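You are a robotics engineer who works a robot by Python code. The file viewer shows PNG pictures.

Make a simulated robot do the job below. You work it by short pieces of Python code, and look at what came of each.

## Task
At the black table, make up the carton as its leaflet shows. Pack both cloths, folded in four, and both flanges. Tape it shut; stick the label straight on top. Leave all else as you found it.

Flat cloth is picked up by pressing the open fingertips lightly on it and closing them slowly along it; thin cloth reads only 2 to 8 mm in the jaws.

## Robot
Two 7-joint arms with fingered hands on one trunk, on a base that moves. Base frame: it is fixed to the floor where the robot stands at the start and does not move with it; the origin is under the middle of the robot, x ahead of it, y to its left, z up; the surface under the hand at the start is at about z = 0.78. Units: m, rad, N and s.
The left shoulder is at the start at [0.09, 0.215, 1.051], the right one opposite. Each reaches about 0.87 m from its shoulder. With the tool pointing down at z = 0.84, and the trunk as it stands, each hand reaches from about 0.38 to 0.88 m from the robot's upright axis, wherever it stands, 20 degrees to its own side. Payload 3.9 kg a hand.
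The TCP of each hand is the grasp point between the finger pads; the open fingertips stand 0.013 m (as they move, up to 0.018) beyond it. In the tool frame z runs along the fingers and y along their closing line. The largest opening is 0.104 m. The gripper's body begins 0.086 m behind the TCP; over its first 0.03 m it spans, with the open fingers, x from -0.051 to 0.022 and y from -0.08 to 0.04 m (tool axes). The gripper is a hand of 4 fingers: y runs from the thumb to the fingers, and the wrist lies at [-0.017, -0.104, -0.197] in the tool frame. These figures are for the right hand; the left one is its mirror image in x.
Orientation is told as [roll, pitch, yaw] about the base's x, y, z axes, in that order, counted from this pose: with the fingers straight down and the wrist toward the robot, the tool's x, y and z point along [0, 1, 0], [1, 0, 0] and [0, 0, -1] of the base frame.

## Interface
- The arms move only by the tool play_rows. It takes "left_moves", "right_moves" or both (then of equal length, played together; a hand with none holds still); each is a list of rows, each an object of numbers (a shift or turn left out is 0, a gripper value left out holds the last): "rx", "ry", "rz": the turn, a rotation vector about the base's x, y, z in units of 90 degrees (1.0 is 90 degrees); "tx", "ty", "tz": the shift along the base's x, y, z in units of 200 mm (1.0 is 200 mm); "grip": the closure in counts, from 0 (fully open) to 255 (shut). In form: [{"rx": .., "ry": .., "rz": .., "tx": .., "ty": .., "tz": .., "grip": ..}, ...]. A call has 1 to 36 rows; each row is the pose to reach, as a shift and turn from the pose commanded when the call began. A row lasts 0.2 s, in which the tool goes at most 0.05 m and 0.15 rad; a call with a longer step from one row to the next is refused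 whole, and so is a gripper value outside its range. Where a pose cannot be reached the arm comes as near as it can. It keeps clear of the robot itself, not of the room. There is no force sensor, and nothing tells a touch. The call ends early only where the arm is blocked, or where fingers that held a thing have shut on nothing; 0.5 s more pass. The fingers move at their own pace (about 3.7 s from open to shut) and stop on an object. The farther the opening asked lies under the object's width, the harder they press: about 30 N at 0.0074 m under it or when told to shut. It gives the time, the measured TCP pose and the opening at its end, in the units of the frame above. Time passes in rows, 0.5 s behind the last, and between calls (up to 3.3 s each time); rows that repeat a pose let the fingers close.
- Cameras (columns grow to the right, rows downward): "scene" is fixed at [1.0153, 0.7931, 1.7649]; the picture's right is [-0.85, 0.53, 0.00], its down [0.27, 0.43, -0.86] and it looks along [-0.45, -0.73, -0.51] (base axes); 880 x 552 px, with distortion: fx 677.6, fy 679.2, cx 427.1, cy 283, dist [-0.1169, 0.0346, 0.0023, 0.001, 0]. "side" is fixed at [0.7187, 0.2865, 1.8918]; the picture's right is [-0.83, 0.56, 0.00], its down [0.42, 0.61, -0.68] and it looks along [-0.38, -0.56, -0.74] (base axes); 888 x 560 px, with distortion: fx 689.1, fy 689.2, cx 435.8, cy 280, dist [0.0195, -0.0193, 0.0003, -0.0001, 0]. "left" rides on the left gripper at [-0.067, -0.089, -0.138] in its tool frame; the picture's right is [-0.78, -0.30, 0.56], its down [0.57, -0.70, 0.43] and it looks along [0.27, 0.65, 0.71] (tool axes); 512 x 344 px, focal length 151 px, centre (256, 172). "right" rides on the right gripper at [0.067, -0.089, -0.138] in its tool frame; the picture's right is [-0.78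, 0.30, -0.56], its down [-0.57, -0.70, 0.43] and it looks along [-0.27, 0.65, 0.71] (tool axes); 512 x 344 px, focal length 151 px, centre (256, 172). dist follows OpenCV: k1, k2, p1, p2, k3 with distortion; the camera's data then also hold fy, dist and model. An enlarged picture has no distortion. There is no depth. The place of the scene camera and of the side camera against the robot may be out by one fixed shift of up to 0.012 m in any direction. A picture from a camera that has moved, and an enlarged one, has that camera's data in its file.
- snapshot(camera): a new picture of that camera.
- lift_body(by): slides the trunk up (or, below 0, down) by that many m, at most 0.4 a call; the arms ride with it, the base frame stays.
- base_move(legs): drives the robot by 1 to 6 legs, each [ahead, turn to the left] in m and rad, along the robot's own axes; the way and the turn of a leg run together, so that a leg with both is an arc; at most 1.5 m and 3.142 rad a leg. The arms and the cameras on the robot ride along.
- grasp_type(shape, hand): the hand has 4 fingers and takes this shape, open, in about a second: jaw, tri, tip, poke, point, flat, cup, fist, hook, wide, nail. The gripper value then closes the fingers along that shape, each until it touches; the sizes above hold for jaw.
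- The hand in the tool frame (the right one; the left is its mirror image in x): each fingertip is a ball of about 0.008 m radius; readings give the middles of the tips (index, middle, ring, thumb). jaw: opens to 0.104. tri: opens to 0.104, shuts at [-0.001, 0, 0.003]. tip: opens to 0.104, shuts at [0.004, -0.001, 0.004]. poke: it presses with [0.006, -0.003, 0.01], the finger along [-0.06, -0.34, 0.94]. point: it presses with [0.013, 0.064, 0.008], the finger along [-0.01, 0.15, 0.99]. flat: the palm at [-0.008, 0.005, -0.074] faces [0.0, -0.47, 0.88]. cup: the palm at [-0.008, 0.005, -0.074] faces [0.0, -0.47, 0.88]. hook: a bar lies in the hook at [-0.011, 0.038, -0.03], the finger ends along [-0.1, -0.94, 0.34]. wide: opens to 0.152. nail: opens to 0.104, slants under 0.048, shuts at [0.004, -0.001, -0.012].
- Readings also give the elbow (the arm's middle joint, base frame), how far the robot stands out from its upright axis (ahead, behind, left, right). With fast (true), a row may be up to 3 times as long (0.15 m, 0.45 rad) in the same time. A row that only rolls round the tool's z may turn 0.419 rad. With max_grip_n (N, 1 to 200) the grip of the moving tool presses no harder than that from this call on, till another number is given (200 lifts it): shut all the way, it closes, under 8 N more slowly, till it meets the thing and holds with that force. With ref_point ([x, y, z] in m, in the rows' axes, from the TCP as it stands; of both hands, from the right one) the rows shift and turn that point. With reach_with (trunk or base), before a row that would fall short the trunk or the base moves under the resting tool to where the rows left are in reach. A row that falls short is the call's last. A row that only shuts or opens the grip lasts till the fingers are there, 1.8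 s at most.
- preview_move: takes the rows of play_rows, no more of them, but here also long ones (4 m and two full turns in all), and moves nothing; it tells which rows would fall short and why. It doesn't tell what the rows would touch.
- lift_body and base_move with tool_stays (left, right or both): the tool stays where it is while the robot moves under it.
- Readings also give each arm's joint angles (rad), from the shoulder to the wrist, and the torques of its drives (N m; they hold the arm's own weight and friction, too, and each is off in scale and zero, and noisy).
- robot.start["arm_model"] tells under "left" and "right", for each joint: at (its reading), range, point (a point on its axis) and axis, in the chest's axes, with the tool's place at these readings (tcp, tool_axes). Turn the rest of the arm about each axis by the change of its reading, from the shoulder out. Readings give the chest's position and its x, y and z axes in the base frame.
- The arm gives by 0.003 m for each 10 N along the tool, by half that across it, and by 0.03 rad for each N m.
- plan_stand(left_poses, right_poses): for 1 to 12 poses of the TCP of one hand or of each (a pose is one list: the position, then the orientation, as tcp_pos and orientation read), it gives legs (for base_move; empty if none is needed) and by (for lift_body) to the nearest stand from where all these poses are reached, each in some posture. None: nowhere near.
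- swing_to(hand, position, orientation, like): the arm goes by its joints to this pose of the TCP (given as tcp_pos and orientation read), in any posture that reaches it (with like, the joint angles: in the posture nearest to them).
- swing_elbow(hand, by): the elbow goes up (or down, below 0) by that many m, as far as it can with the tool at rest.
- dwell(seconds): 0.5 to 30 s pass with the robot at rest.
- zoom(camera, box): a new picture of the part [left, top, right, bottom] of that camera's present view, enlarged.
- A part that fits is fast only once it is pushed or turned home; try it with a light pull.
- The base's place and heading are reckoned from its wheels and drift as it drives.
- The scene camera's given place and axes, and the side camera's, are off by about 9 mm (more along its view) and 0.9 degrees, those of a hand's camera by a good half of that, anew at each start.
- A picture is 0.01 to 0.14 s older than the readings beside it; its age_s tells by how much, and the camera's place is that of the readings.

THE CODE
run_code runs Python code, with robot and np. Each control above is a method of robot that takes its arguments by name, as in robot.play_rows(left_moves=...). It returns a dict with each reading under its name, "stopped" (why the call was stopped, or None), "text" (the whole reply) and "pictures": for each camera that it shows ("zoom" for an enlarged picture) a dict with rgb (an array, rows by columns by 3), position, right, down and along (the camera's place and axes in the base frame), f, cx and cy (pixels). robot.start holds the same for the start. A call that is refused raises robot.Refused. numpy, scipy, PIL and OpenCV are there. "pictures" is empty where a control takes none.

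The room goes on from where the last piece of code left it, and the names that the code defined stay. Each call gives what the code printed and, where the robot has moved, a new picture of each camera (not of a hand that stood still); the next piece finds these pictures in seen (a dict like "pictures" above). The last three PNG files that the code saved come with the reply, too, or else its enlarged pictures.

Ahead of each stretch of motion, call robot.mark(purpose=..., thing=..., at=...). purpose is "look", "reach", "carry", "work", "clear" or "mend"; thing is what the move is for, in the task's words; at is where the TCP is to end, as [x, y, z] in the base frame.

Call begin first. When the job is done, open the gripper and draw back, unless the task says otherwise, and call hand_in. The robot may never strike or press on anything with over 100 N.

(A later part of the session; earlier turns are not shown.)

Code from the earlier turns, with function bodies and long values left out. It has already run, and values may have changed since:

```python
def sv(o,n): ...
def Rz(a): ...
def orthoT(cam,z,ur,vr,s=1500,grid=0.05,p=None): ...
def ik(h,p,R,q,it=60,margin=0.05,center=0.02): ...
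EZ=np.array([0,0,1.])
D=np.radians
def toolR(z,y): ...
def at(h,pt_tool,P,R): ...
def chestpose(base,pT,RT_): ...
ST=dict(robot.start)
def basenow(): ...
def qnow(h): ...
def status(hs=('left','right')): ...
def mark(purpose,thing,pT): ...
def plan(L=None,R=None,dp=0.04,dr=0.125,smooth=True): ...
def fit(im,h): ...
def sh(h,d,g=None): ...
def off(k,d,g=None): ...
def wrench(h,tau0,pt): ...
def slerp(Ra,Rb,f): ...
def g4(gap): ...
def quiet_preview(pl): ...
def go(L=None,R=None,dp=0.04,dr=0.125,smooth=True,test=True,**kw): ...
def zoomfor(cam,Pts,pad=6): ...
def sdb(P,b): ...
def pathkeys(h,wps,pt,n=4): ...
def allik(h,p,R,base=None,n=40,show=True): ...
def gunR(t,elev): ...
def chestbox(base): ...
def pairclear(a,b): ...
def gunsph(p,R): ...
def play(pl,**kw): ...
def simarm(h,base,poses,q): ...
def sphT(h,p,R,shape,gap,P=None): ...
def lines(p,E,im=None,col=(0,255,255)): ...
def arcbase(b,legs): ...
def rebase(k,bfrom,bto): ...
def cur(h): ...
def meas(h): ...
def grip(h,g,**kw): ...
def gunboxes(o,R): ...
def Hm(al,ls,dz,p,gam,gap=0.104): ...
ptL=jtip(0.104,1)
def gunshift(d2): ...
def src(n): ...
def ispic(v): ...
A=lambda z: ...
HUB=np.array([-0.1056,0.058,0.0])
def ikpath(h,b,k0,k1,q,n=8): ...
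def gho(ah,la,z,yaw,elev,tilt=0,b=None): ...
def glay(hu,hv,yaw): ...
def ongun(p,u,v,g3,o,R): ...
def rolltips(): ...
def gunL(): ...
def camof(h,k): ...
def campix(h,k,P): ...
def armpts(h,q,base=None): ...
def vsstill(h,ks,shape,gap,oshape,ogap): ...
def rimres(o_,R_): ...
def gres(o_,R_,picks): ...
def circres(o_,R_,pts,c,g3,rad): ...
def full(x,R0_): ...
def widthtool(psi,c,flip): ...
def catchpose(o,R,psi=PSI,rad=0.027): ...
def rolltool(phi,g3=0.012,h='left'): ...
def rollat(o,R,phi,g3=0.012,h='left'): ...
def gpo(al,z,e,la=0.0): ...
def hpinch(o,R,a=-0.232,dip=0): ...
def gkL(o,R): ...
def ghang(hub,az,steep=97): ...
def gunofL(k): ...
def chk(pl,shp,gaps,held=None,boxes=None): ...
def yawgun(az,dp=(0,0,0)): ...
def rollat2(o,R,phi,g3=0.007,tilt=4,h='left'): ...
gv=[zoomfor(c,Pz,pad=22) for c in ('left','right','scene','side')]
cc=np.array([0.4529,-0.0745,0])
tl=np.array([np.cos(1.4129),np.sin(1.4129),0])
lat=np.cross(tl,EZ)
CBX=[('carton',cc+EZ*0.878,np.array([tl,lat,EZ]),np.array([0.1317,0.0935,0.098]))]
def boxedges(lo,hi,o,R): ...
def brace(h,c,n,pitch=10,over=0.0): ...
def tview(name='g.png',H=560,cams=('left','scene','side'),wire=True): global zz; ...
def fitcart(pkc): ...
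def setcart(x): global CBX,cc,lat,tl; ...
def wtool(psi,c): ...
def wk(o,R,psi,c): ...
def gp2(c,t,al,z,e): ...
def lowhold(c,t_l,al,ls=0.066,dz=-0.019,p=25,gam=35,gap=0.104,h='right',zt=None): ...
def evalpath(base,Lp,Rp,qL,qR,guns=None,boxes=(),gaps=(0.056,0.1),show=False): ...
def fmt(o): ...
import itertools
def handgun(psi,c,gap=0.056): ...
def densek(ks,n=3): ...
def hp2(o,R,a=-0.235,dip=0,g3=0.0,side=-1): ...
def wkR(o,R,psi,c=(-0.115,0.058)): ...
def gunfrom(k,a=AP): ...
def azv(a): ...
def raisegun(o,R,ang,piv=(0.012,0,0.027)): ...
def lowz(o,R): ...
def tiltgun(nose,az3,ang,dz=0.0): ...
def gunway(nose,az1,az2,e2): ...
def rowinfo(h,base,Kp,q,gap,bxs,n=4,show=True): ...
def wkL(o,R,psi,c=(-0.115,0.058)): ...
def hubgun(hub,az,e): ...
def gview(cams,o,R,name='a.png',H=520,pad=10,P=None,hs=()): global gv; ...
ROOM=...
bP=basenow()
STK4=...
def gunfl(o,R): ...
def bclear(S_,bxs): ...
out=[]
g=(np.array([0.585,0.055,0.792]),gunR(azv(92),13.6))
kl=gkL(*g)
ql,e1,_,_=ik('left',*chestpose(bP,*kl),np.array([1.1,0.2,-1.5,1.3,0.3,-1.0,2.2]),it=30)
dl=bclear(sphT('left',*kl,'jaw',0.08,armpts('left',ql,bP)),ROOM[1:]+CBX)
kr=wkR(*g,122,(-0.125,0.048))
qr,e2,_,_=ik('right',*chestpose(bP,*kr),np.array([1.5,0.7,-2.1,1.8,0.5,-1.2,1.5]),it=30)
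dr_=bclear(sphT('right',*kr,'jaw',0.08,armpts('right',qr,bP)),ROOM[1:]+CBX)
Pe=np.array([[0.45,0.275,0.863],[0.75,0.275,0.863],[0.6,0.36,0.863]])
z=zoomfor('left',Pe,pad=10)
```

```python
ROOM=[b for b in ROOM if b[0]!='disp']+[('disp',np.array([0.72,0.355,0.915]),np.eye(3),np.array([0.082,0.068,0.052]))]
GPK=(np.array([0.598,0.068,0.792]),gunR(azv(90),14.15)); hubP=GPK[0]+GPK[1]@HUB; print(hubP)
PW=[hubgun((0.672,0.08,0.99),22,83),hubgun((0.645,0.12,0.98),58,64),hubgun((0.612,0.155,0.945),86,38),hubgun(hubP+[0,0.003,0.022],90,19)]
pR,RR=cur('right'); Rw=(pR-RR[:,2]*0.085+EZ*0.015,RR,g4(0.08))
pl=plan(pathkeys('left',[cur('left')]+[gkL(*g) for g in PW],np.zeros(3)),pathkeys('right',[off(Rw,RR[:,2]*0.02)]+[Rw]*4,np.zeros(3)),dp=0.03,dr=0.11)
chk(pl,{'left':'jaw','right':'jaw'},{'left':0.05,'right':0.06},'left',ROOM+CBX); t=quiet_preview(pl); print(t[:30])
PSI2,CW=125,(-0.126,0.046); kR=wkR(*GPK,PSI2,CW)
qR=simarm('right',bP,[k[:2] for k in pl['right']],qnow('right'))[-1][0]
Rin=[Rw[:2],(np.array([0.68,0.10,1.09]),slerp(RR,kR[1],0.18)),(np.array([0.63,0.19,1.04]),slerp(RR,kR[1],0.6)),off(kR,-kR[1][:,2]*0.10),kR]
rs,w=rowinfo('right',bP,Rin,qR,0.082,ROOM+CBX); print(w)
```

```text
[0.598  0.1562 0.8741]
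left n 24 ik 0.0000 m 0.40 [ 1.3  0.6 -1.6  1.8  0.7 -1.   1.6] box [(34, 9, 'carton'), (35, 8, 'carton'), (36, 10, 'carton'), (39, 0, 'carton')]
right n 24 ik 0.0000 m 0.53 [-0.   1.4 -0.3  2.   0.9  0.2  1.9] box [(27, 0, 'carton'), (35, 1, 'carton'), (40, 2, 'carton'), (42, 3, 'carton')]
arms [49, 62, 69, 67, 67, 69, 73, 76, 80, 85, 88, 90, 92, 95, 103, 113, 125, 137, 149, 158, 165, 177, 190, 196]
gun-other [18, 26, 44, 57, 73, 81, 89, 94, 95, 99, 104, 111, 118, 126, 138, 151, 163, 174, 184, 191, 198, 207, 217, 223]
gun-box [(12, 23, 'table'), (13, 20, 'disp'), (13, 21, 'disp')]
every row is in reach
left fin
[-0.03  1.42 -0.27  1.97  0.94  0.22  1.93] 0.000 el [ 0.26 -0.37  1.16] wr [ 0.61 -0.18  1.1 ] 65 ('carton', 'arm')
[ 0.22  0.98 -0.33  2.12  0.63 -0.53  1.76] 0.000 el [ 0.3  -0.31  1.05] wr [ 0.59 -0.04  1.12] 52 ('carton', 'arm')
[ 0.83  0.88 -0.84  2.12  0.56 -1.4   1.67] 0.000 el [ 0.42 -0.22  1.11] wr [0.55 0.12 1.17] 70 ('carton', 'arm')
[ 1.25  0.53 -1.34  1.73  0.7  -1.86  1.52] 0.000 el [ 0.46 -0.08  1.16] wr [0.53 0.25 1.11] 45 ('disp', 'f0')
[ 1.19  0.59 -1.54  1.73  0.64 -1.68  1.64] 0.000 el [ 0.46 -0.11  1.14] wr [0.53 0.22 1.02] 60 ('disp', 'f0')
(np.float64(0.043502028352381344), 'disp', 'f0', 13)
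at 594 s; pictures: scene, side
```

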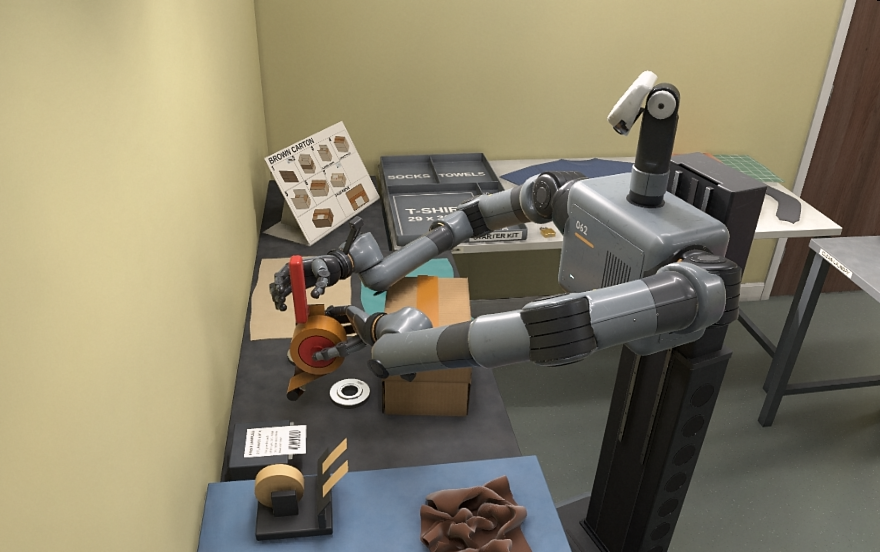

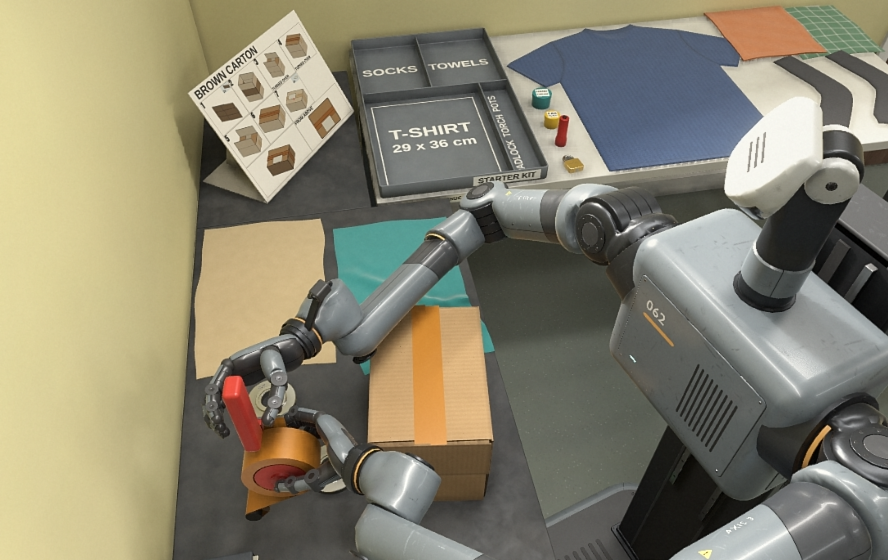

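```python
PW[2]=hubgun((0.606,0.15,0.945),91,38); PW[3]=hubgun(hubP+[0,0.003,0.02],91,19)
pl=plan(pathkeys('left',[cur('left')]+[gkL(*g) for g in PW],np.zeros(3)),pathkeys('right',[off(Rw,RR[:,2]*0.02)]+[Rw]*4,np.zeros(3)),dp=0.03,dr=0.11)
t=quiet_preview(pl); assert t.startswith('every row'),t
mark('mend','tape gun',pl['left'][-1][0]); play(pl); status()
gview(('right','left'),*gunL(),H=600,hs=('left',),name='a.png'); gv1=gv; gview(('scene','side'),*gunL(),H=600,hs=('left',),name='b.png'); gv2=gv
```

```text
t 599.6 base [0.036 0.093 0.264 1.212]
left tcp [0.5983 0.1588 0.8945] err [ 0.5  0.9 -0.1] mm [-0.1  0.1  0. ] gap 0.0458 q [ 1.74  0.57 -2.05  1.81  0.73 -0.73  1.96] tau [18.8, 4.37, 9.16, 0.55, -1.44, 0.17, -0.22]
right tcp [ 0.7032 -0.0398  1.1177] err [ 1.3  0.6 -1.5] mm [-0.1  0.1  0.2] gap 0.0808 q [-0.04  1.23 -0.21  1.83  0.16  0.24  2.56] tau [10.26, 10.37, 10.5, 3.1, -0.3, 0.61, -0.07]
at 600 s; pictures: scene, right, left, side, a.png, b.png
```

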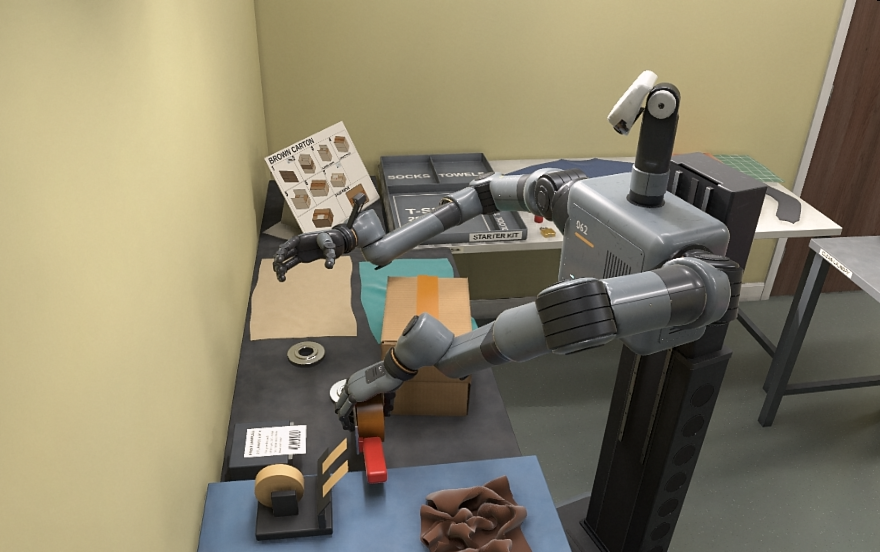

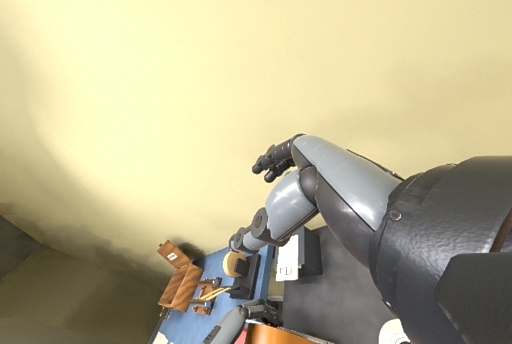

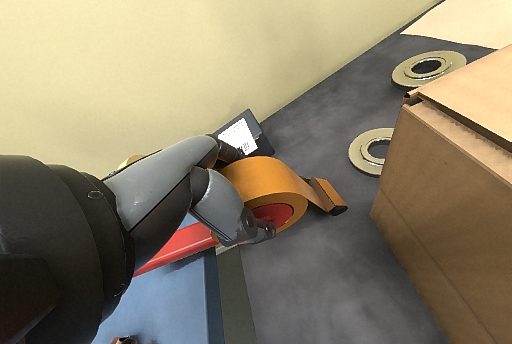

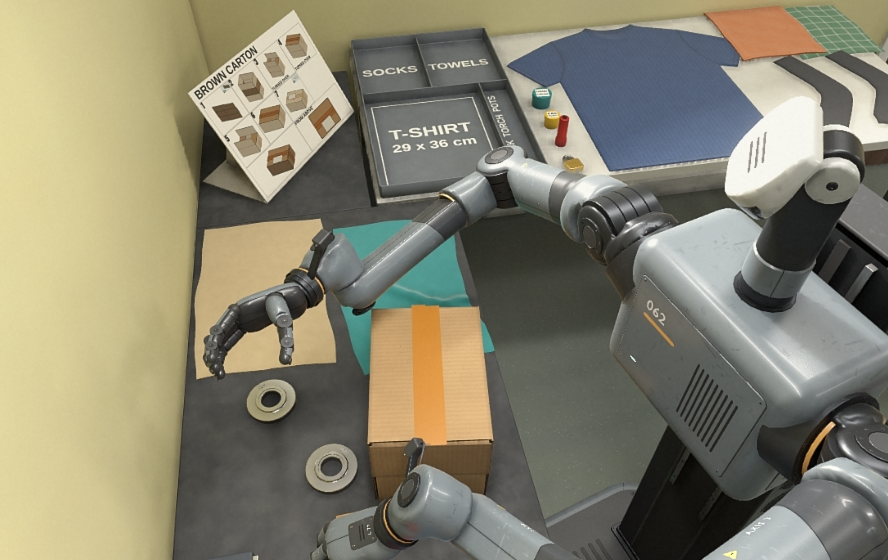

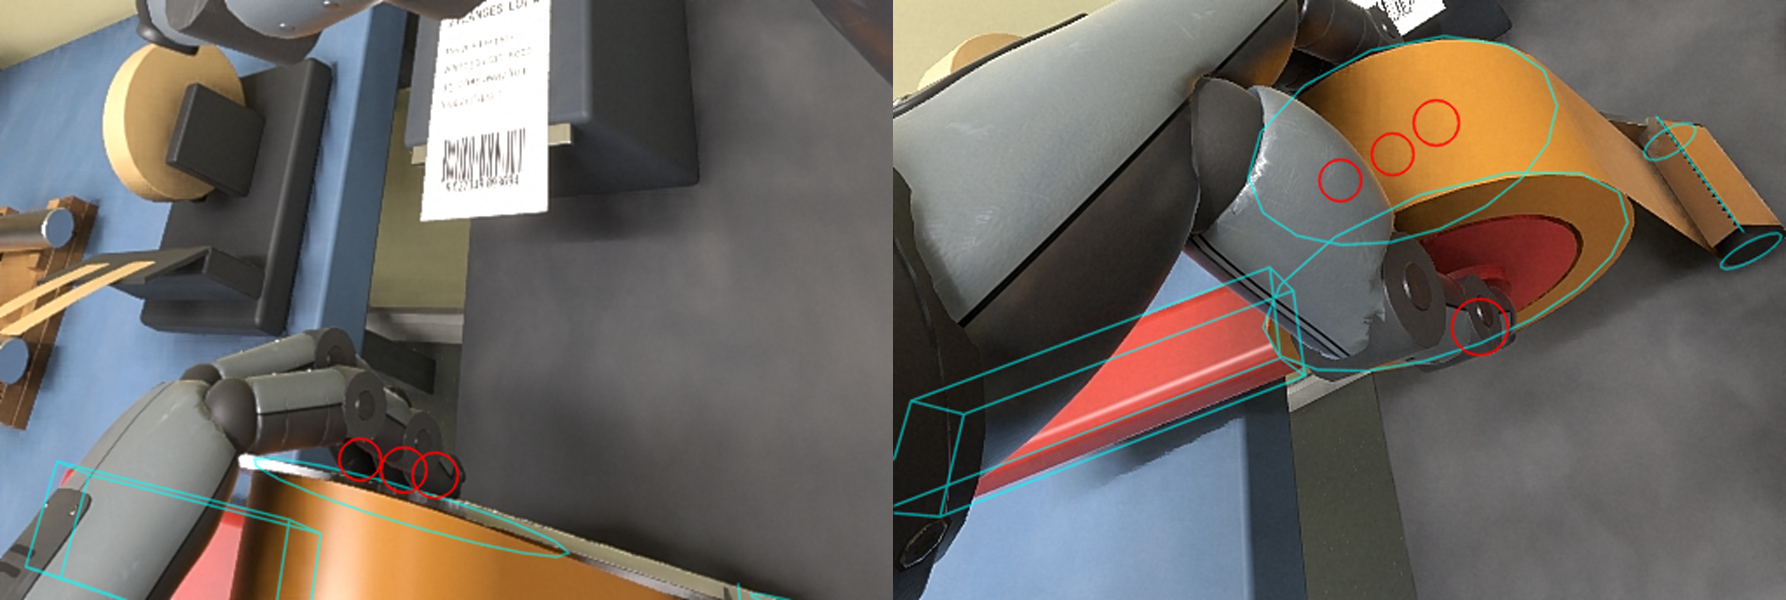

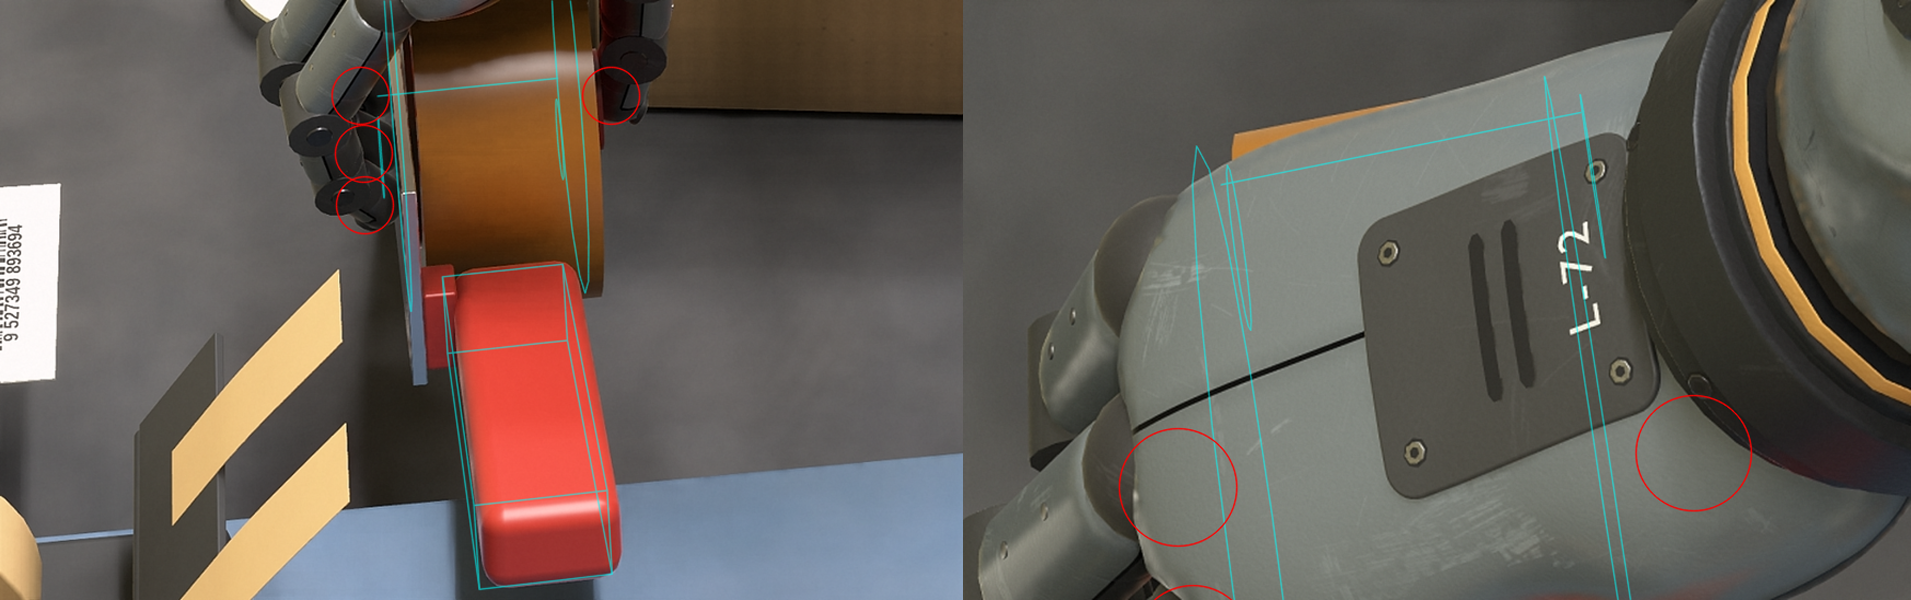

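```python
tauA=np.array(ST['left_joint torques'])
ks=[gkL(GPK[0]+EZ*0.001,gunR(azv(90),17)),gkL(GPK[0]-EZ*0.0015,gunR(azv(90),14.8)),gkL(GPK[0]-EZ*0.0015,gunR(azv(90),13.6))]
go(ks,None,dp=0.008,dr=0.03); print('F',np.round(wrench('left',tauA,meas('left')[0]),1)); status(('left',))
gview(('left','scene'),*gunL(),H=600,name='a.png')
```

```text
F [-0.7  1.7 -8. ]
t 601.2 base [0.034 0.092 0.264 1.211]
left tcp [0.5973 0.1545 0.8761] err [-0.5 -1.3  3.8] mm [-0.1 -0.1 -0.2] gap 0.0458 q [ 1.63  0.6  -2.02  1.77  0.61 -0.65  2.  ] tau [14.57, 5.3, 5.12, 0.98, -0.58, -0.12, -0.31]
at 601 s; pictures: scene, left, side, a.png
```

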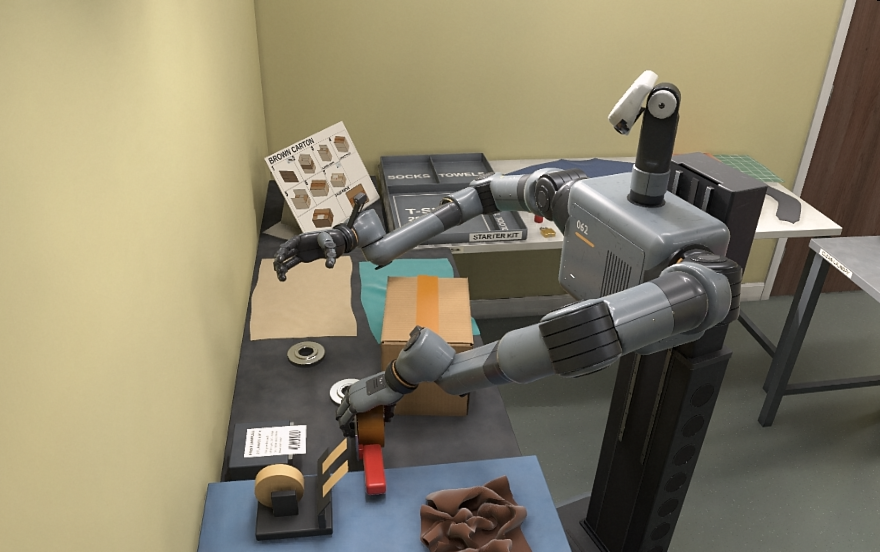

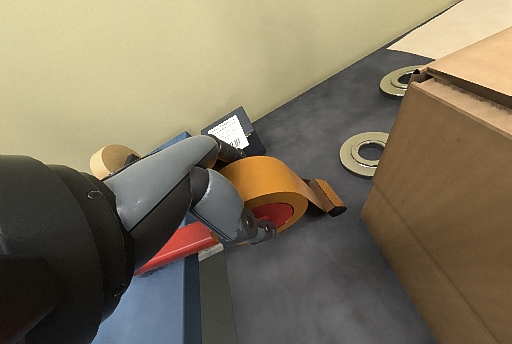

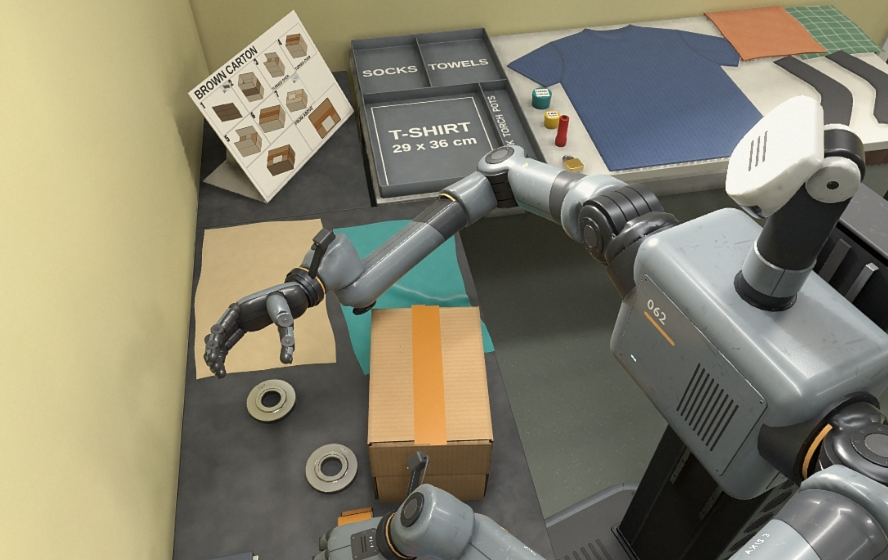

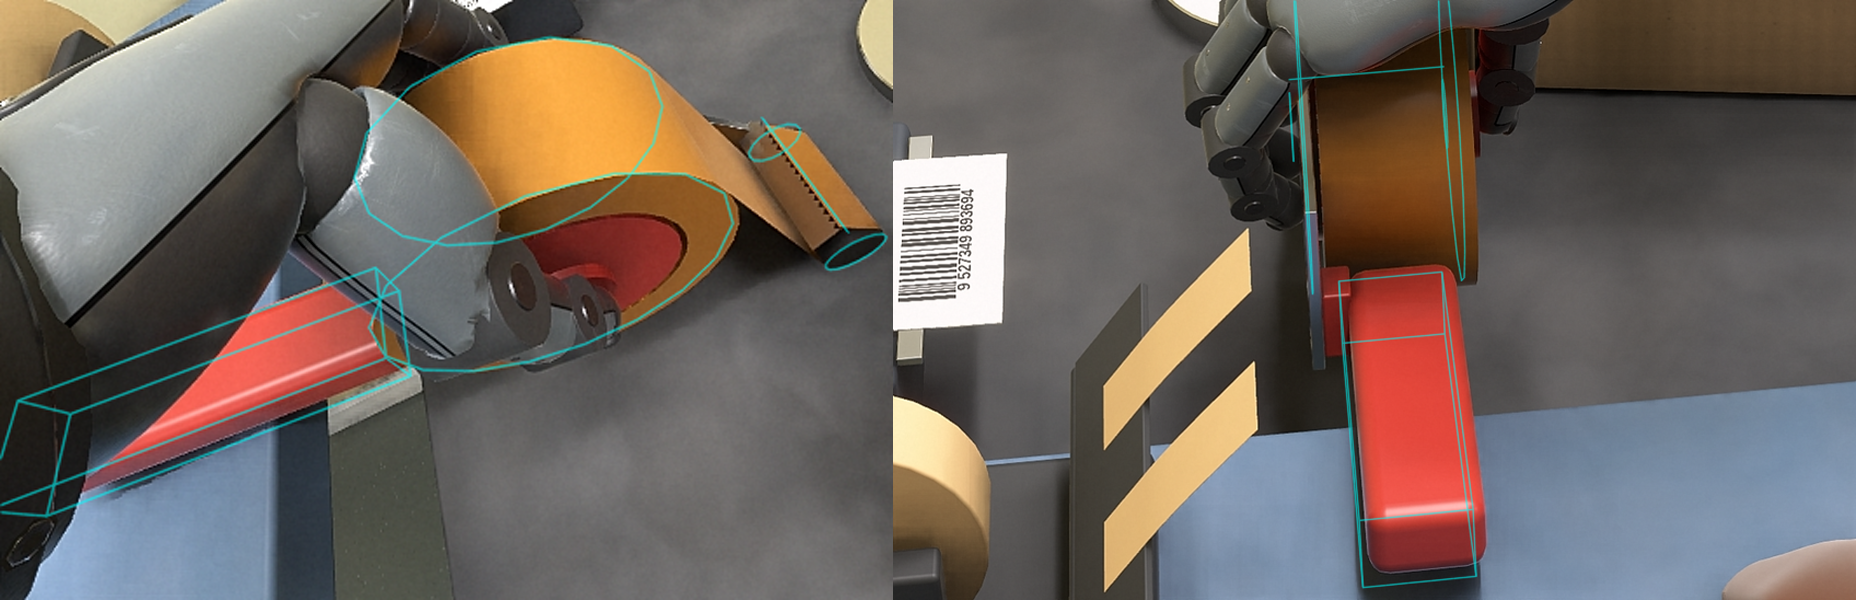

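```python
gS=gunL(); go([sh('left',EZ*0.002,g4(0.064))],None,test=False); grip('left',g4(0.08)); status(('left',))
gview(('left','scene'),*gS,H=600,name='a.png',hs=('left',))
```

```text
t 603.6 base [0.035 0.093 0.264 1.212]
left tcp [0.5977 0.1567 0.874 ] err [-0.1  0.9 -0.3] mm [ 0.   0.2 -0. ] gap 0.0808 q [ 1.63  0.6  -2.02  1.77  0.61 -0.64  2.  ] tau [16.56, 3.94, 7.19, 0.51, -1.05, 0.28, -0.22]
at 604 s; pictures: scene, left, side, a.png
```

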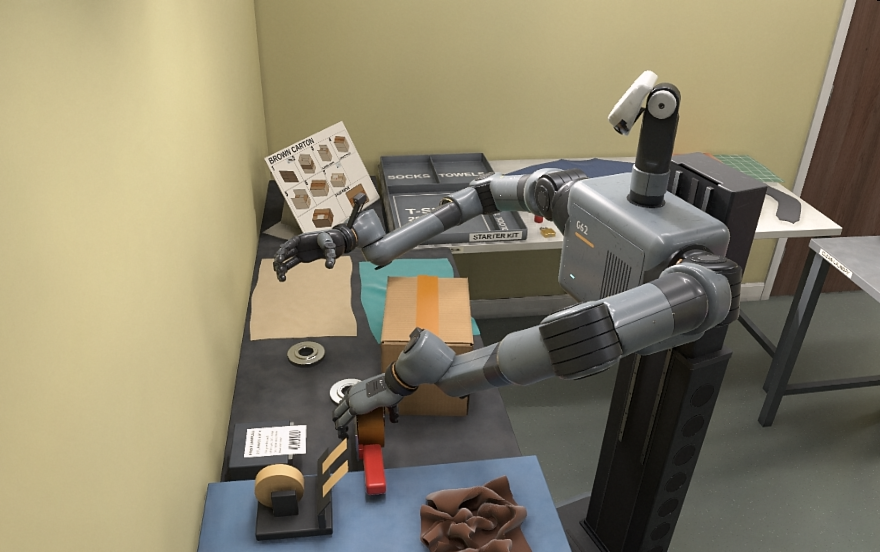

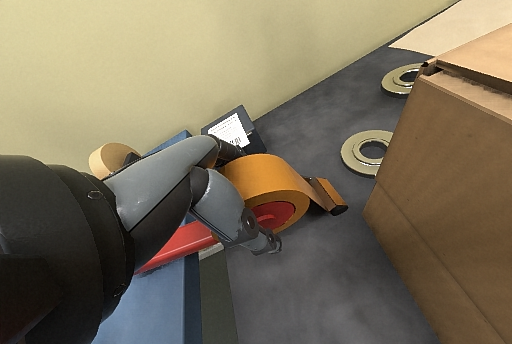

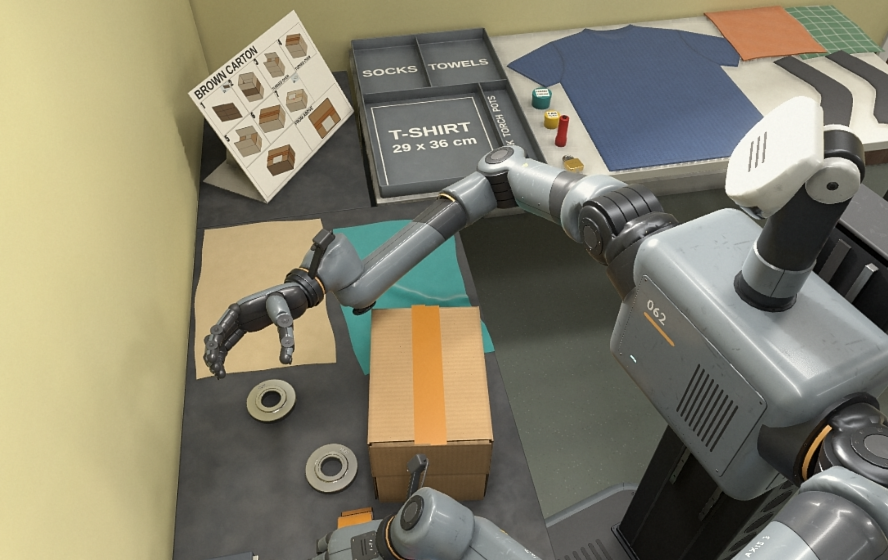

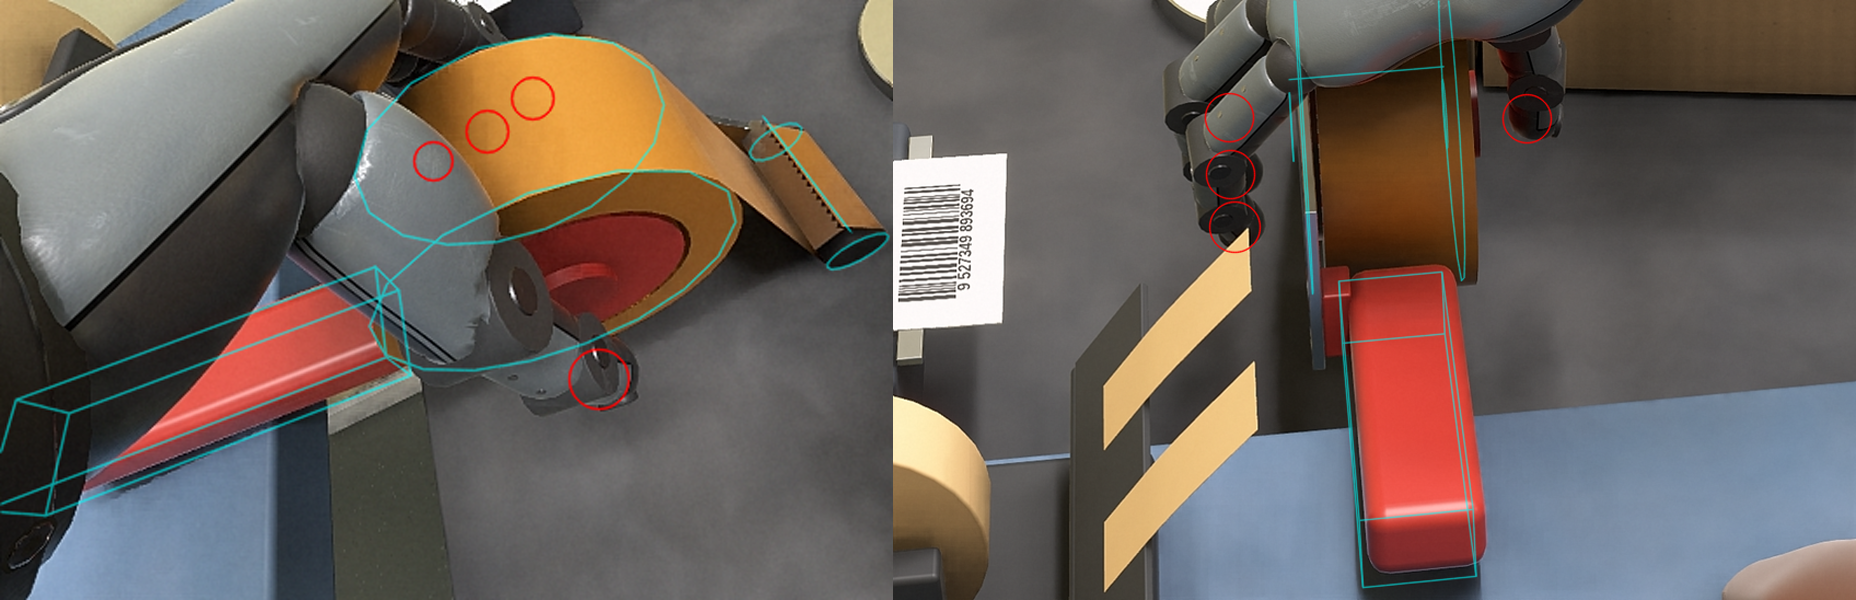

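```python
bP=basenow(); gS=(gS[0]+np.array([-0.0025,0,0]),gS[1])
legS=[[-0.10,float(D(-20))]]; bS=arcbase(bP,legS); print(np.round(bS,3))
kH=lowhold(cc,tl,0.025,h='left'); print(np.round(kH[0],3),np.round(at('left',ptL,*Hm(0.025,0.066,-0.019,25,35)[:2])[0],3))
sols=allik('left',*kH[:2],base=bS,n=20)
guns=densek([gpo(*x) for x in STK4],2); Rp=[wkR(*g,PSI2,CW) for g in guns]
qs=ik('right',*chestpose(bS,*Rp[0]),np.array([-0.1,0.8,0.3,1.3,2.7,-1.3,0.1]),it=40,center=0)[0]
for m,q,P in sols[:4]:
    rr=simarm('right',bS,Rp,qs); SL=sphT('left',*kH[:2],'jaw',0.104,armpts('left',q,bS)); SR=[sphT('right',*k,'jaw',0.05,r[3]) for k,r in zip(Rp,rr)]
    print(np.round(q,1),'arms',[round(pairclear(SL,s)[0]*1000) for s in SR[::2]],'gun',min(round(min((sdb(SL[0],b)-SL[1]).min() for b in gunboxes(*g))*1000) for g in guns),bclear(SL,ROOM))
print([bclear(s,ROOM+CBX) for s in SR[::2]]); print([bclear(gunsph(*g),ROOM)[:2] for g in guns[::4]]); print('chest',[bclear((s[0][:-4],s[1][:-4],s[2][:-4]),chestbox(bS))[0] for s in SR[::2]])
for r in rr[::2]: print(np.round(r[0],2),'%.3f'%r[1],np.round(r[3][3],2))
```

```text
[-0.064  0.084 -0.085  1.212]
[ 0.359 -0.027  0.912] [ 0.359 -0.027  0.912]
  m 0.63 [ 0.41  0.76 -1.34  1.82 -1.72 -0.82  2.37] elbow [0.16 0.46 1.01]
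  m 0.55 [-0.41  0.18 -0.8   1.96 -0.11  0.23 -0.03] elbow [-0.07  0.33  0.94]
  m 0.35 [-0.26  0.4  -0.84  2.16  1.14  0.18 -1.08] elbow [-0.03  0.4   0.94]
  m 0.28 [-0.58 -0.13 -0.58  1.8  -1.02  0.51  0.67] elbow [-0.11  0.25  0.96]
[ 0.4  0.8 -1.3  1.8 -1.7 -0.8  2.4] arms [288, 267, 267, 268, 249, 202, 162, 139, 134, 163, 178, 175, 136] gun 69 (49, 'table', 'arm')
[-0.4  0.2 -0.8  2.  -0.1  0.2 -0. ] arms [288, 267, 267, 268, 249, 202, 162, 139, 134, 163, 178, 178, 168] gun 69 (69, 'table', 'th')
[-0.3  0.4 -0.8  2.2  1.1  0.2 -1.1] arms [288, 267, 267, 268, 249, 202, 162, 139, 134, 163, 178, 178, 168] gun 69 (69, 'table', 'th')
[-0.6 -0.1 -0.6  1.8 -1.   0.5  0.7] arms [288, 267, 267, 268, 249, 202, 162, 139, 134, 163, 178, 178, 168] gun 69 (69, 'table', 'th')
[(45, 'table', 'arm'), (45, 'table', 'arm'), (75, 'table', 'arm'), (123, 'carton', 'f2'), (118, 'carton', 'f2'), (100, 'carton', 'f2'), (110, 'carton', 'f2'), (120, 'carton', 'f2'), (123, 'carton', 'f2'), (123, 'carton', 'f2'), (118, 'carton', 'f2'), (107, 'carton', 'f2'), (104, 'disp', 'f0')]
[(93, 'table'), (123, 'table'), (193, 'table'), (193, 'table'), (193, 'table'), (159, 'disp'), (14, 'brown')]
chest [206, 184, 176, 184, 224, 257, 219, 183, 188, 196, 186, 154, 134]
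[ 0.04  0.7   0.32  1.09  2.53 -1.41  0.02] 0.000 [ 0.01 -0.34  1.  ]
[ 0.02  0.59  0.4   1.2   2.4  -1.39  0.08] 0.000 [ 0.   -0.32  0.98]
[-0.    0.55  0.48  1.33  2.33 -1.37  0.19] 0.000 [-0.   -0.31  0.97]
[-0.04  0.57  0.53  1.54  2.22 -1.3   0.32] 0.000 [-0.01 -0.31  0.98]
[-0.1   0.75  0.5   1.9   1.97 -1.15  0.51] 0.000 [-0.03 -0.35  1.01]
[-0.1   0.94  0.37  2.18  1.68 -1.02  0.77] 0.000 [-0.03 -0.38  1.05]
[ 0.08  1.15  0.1   2.35  1.34 -0.97  1.13] 0.000 [ 0.01 -0.41  1.1 ]
[ 0.61  1.19 -0.42  2.39  1.04 -1.16  1.47] 0.000 [ 0.11 -0.4   1.14]
[ 1.08  0.91 -0.84  2.26  0.89 -1.48  1.61] 0.000 [ 0.22 -0.33  1.17]
[ 1.4   0.61 -1.11  1.98  0.91 -1.66  1.65] 0.000 [ 0.28 -0.24  1.21]
[ 1.66  0.28 -1.37  1.58  1.03 -1.76  1.57] 0.000 [ 0.3  -0.12  1.25]
[ 1.75 -0.04 -1.61  1.18  1.13 -1.76  1.44] 0.000 [ 0.28 -0.03  1.24]
[ 1.73 -0.2  -1.73  0.98  1.17 -1.72  1.39] 0.000 [0.26 0.01 1.22]
at 604 s; pictures: none, as the robot has not moved
```

```python
kR=wkR(*gS,PSI2,CW); pL_,RL_=cur('left'); pR,RR=cur('right')
wL=rebase((kH[0]+np.array([-0.01,0.27,0.10]),Rz(D(20))@kH[1]),bS,bP); print(np.round(wL[0],3))
Lk=[(pL_-RL_[:,2]*0.09,RL_,30),(np.array([0.50,0.30,1.02]),slerp(RL_,wL[1],0.35),10),wL+(0,),wL+(0,)]
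Rk=[cur('right'),(np.array([0.69,0.04,1.10]),slerp(RR,kR[1],0.08)),(np.array([0.65,0.16,1.06]),slerp(RR,kR[1],0.45)),off(kR,-kR[1][:,2]*0.11,g4(0.084))]
pl=plan(pathkeys('left',Lk,np.zeros(3)),pathkeys('right',Rk,np.zeros(3)),dp=0.04,dr=0.125)
chk(pl,{'left':'jaw','right':'jaw'},{'left':0.085,'right':0.08},None,ROOM+CBX+[b for b in gunboxes(*gS) if b[0]!='roll']); t=quiet_preview(pl); print(t[:30])
```

```text
[0.369 0.384 1.012]
left n 23 ik 0.0076 m 0.05 [ 0.6  1.7 -1.7  2.4 -1.6 -1.3  2.6] box [(15, 0, 'plate'), (24, 1, 'plate'), (43, 0, 'handle'), (44, 4, 'disp')]
right n 23 ik 0.0000 m 0.22 [ 1.4  0.6 -1.5  1.7  0.9 -1.8  1.6] box [(37, 0, 'carton'), (39, 1, 'carton'), (41, 2, 'carton'), (45, 22, 'disp')]
arms [197, 191, 200, 214, 223, 235, 246, 254, 261, 269, 277, 283, 280, 275, 266, 242, 217, 191, 165, 140, 115, 92, 83]
every row is in reach
left fin
at 604 s; pictures: scene, side
```

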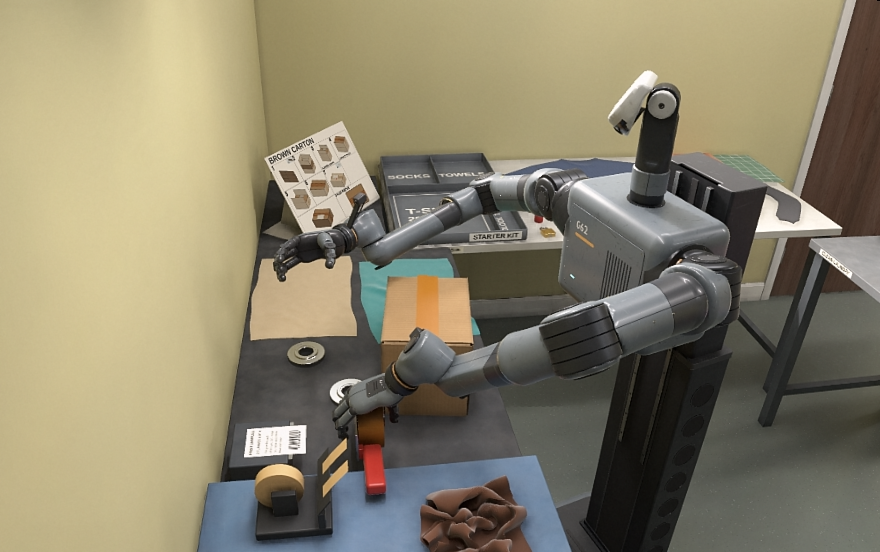

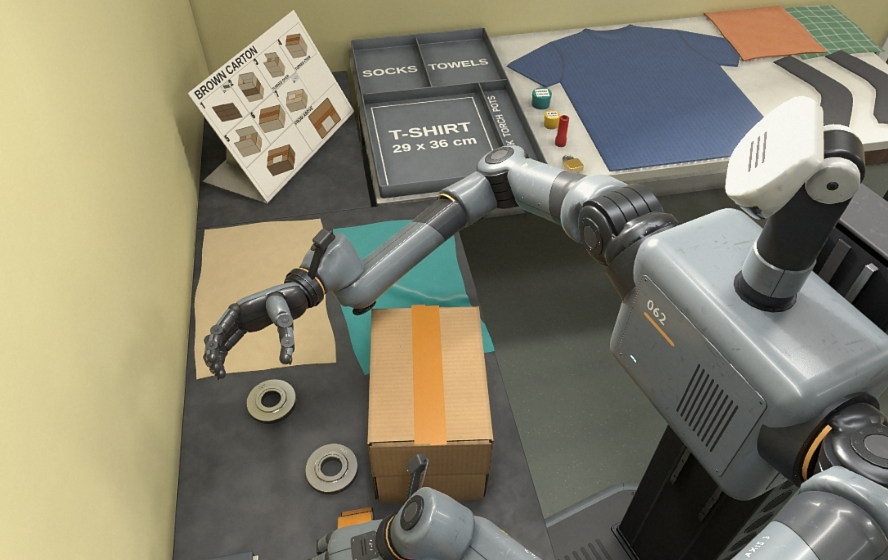

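```python
best=None
for p_,yaw,pit in [((0.44,0.44,1.03),-5,30),((0.42,0.48,1.02),5,30),((0.45,0.46,1.03),-10,40)]:
    d=azv(yaw); wL=(np.array(p_),toolR(d*np.cos(D(pit))-EZ*np.sin(D(pit)),d*np.sin(D(pit))+EZ*np.cos(D(pit))))
    Lk=[(pL_-RL_[:,2]*0.09,RL_,30),(np.array([0.53,0.32,1.03]),slerp(RL_,wL[1],0.35),10),wL+(0,),wL+(0,)]
    pl=plan(pathkeys('left',Lk,np.zeros(3)),pathkeys('right',Rk,np.zeros(3)),dp=0.04,dr=0.125)
    chk(pl,{'left':'jaw','right':'jaw'},{'left':0.085,'right':0.08},None,ROOM+CBX+[b for b in gunboxes(*gS) if b[0]!='roll'])
    q=simarm('left',bP,[k[:2] for k in pl['left']],qnow('left'))[-1][0]
    rs,w=rowinfo('left',bS,[rebase(wL,bP,bS),off(kH,EZ*0.05+tl*0.06-lat*0.02)[:2],kH[:2]],q,0.1,ROOM)
```

```text
left n 23 ik 0.0001 m 0.11 [ 0.6  1.8 -1.4  2.2 -1.5 -1.   2.8] box [(15, 0, 'plate'), (23, 1, 'plate'), (40, 4, 'disp'), (43, 0, 'handle')]
right n 23 ik 0.0000 m 0.22 [ 1.4  0.6 -1.5  1.7  0.9 -1.8  1.6] box [(37, 0, 'carton'), (39, 1, 'carton'), (41, 2, 'carton'), (45, 22, 'disp')]
arms [197, 191, 199, 215, 226, 239, 252, 262, 270, 277, 284, 288, 282, 275, 266, 247, 220, 191, 162, 133, 105, 79, 67]
[ 0.59  1.83 -1.41  2.24 -1.46 -0.98  2.84] 0.000 el [0.09 0.58 1.27] wr [0.29 0.36 1.04] 84 ('brown', 'th')
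[ 0.54  1.07 -1.47  2.08 -1.6  -0.93  2.38] 0.000 el [0.17 0.52 1.08] wr [0.24 0.16 0.96] 47 ('blue', 'arm')
[ 0.53  0.78 -1.47  1.82 -1.62 -0.92  2.36] 0.000 el [0.19 0.46 1.02] wr [0.25 0.1  0.91] 46 ('blue', 'arm')
left n 23 ik 0.0001 m 0.07 [ 0.6  1.9 -1.5  2.3 -1.4 -1.1  2.7] box [(15, 0, 'plate'), (24, 1, 'plate'), (42, 4, 'disp'), (43, 0, 'handle')]
right n 23 ik 0.0000 m 0.22 [ 1.4  0.6 -1.5  1.7  0.9 -1.8  1.6] box [(37, 0, 'carton'), (39, 1, 'carton'), (41, 2, 'carton'), (45, 22, 'disp')]
arms [197, 191, 199, 215, 225, 238, 253, 268, 283, 300, 315, 328, 328, 323, 314, 294, 267, 238, 210, 181, 154, 128, 116]
[ 0.57  1.86 -1.49  2.26 -1.36 -1.12  2.75] 0.000 el [0.08 0.58 1.28] wr [0.27 0.38 1.03] 62 ('brown', 'th')
[ 0.57  1.07 -1.5   2.08 -1.59 -0.95  2.38] 0.000 el [0.18 0.51 1.08] wr [0.24 0.16 0.96] 47 ('blue', 'arm')
[ 0.55  0.78 -1.49  1.82 -1.61 -0.94  2.35] 0.000 el [0.19 0.46 1.03] wr [0.25 0.1  0.91] 45 ('blue', 'arm')
left n 23 ik 0.0077 m 0.05 [ 0.8  1.9 -1.5  2.2 -1.5 -0.7  3. ] box [(15, 0, 'plate'), (23, 1, 'plate'), (40, 4, 'disp'), (43, 0, 'handle')]
right n 23 ik 0.0000 m 0.22 [ 1.4  0.6 -1.5  1.7  0.9 -1.8  1.6] box [(37, 0, 'carton'), (39, 1, 'carton'), (41, 2, 'carton'), (45, 22, 'disp')]
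arms [197, 191, 199, 215, 224, 237, 250, 261, 271, 282, 290, 296, 290, 283, 274, 259, 232, 203, 174, 146, 118, 92, 80]
[ 0.78  1.92 -1.46  2.23 -1.47 -0.69  2.95] 0.008 el [0.07 0.58 1.3 ] wr [0.31 0.37 1.07] 80 ('brown', 'th')
[ 0.6   1.07 -1.53  2.08 -1.58 -0.97  2.38] 0.000 el [0.18 0.51 1.09] wr [0.24 0.16 0.96] 47 ('blue', 'arm')
[ 0.57  0.78 -1.51  1.82 -1.6  -0.95  2.35] 0.000 el [0.2  0.46 1.03] wr [0.25 0.1  0.91] 45 ('blue', 'arm')
at 604 s; pictures: none, as the robot has not moved
```

```python
d=azv(5); pit=22; wL=(np.array((0.44,0.48,1.03)),toolR(d*np.cos(D(pit))-EZ*np.sin(D(pit)),d*np.sin(D(pit))+EZ*np.cos(D(pit))))
Lk=[(pL_-RL_[:,2]*0.09,RL_,30),(np.array([0.54,0.32,1.03]),slerp(RL_,wL[1],0.35),10),wL+(0,),wL+(0,)]
pl=plan(pathkeys('left',Lk,np.zeros(3)),pathkeys('right',Rk,np.zeros(3)),dp=0.04,dr=0.125)
chk(pl,{'left':'jaw','right':'jaw'},{'left':0.085,'right':0.08},None,ROOM+CBX+[b for b in gunboxes(*gS) if b[0]!='roll']); t=quiet_preview(pl); assert t.startswith('every row'),t
mark('reach','tape gun',kR[0]); play(pl); status()
gview(('right','left'),*gS,H=600,hs=('right',),name='a.png'); gv1=gv; gview(('scene','side'),*gS,H=600,hs=('right',),name='b.png'); gv2=gv
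```

```text
left n 23 ik 0.0000 m 0.12 [ 0.5  1.7 -1.4  2.2 -1.4 -1.2  2.7] box [(15, 0, 'plate'), (24, 1, 'plate'), (42, 4, 'disp'), (43, 0, 'handle')]
right n 23 ik 0.0000 m 0.21 [ 1.4  0.6 -1.5  1.7  0.9 -1.8  1.6] box [(37, 0, 'carton'), (39, 1, 'carton'), (42, 2, 'carton'), (45, 22, 'disp')]
arms [197, 191, 200, 214, 224, 238, 253, 266, 280, 296, 310, 322, 322, 319, 310, 290, 261, 232, 203, 174, 146, 121, 110]
t 608.8 base [0.035 0.093 0.264 1.212]
left tcp [0.4402 0.4808 1.0292] err [ 0.2  0.7 -0.8] mm [-0.2 -0.1  0.3] gap 0.1029 q [ 1.2   1.71 -2.16  2.15 -1.36 -1.35  2.76] tau [8.49, 4.12, 4.69, 4.5, -0.22, -0.63, -0.17]
right tcp [0.5965 0.2195 0.9693] err [ 0.4  0.9 -1.2] mm [-0.2 -0.  -0.1] gap 0.0833 q [ 1.53  0.57 -1.58  1.74  0.97 -1.72  1.67] tau [17.46, 4.73, 10.02, -0.14, -1.34, -0.33, 0.09]
at 609 s; pictures: scene, right, left, side, a.png, b.png
```

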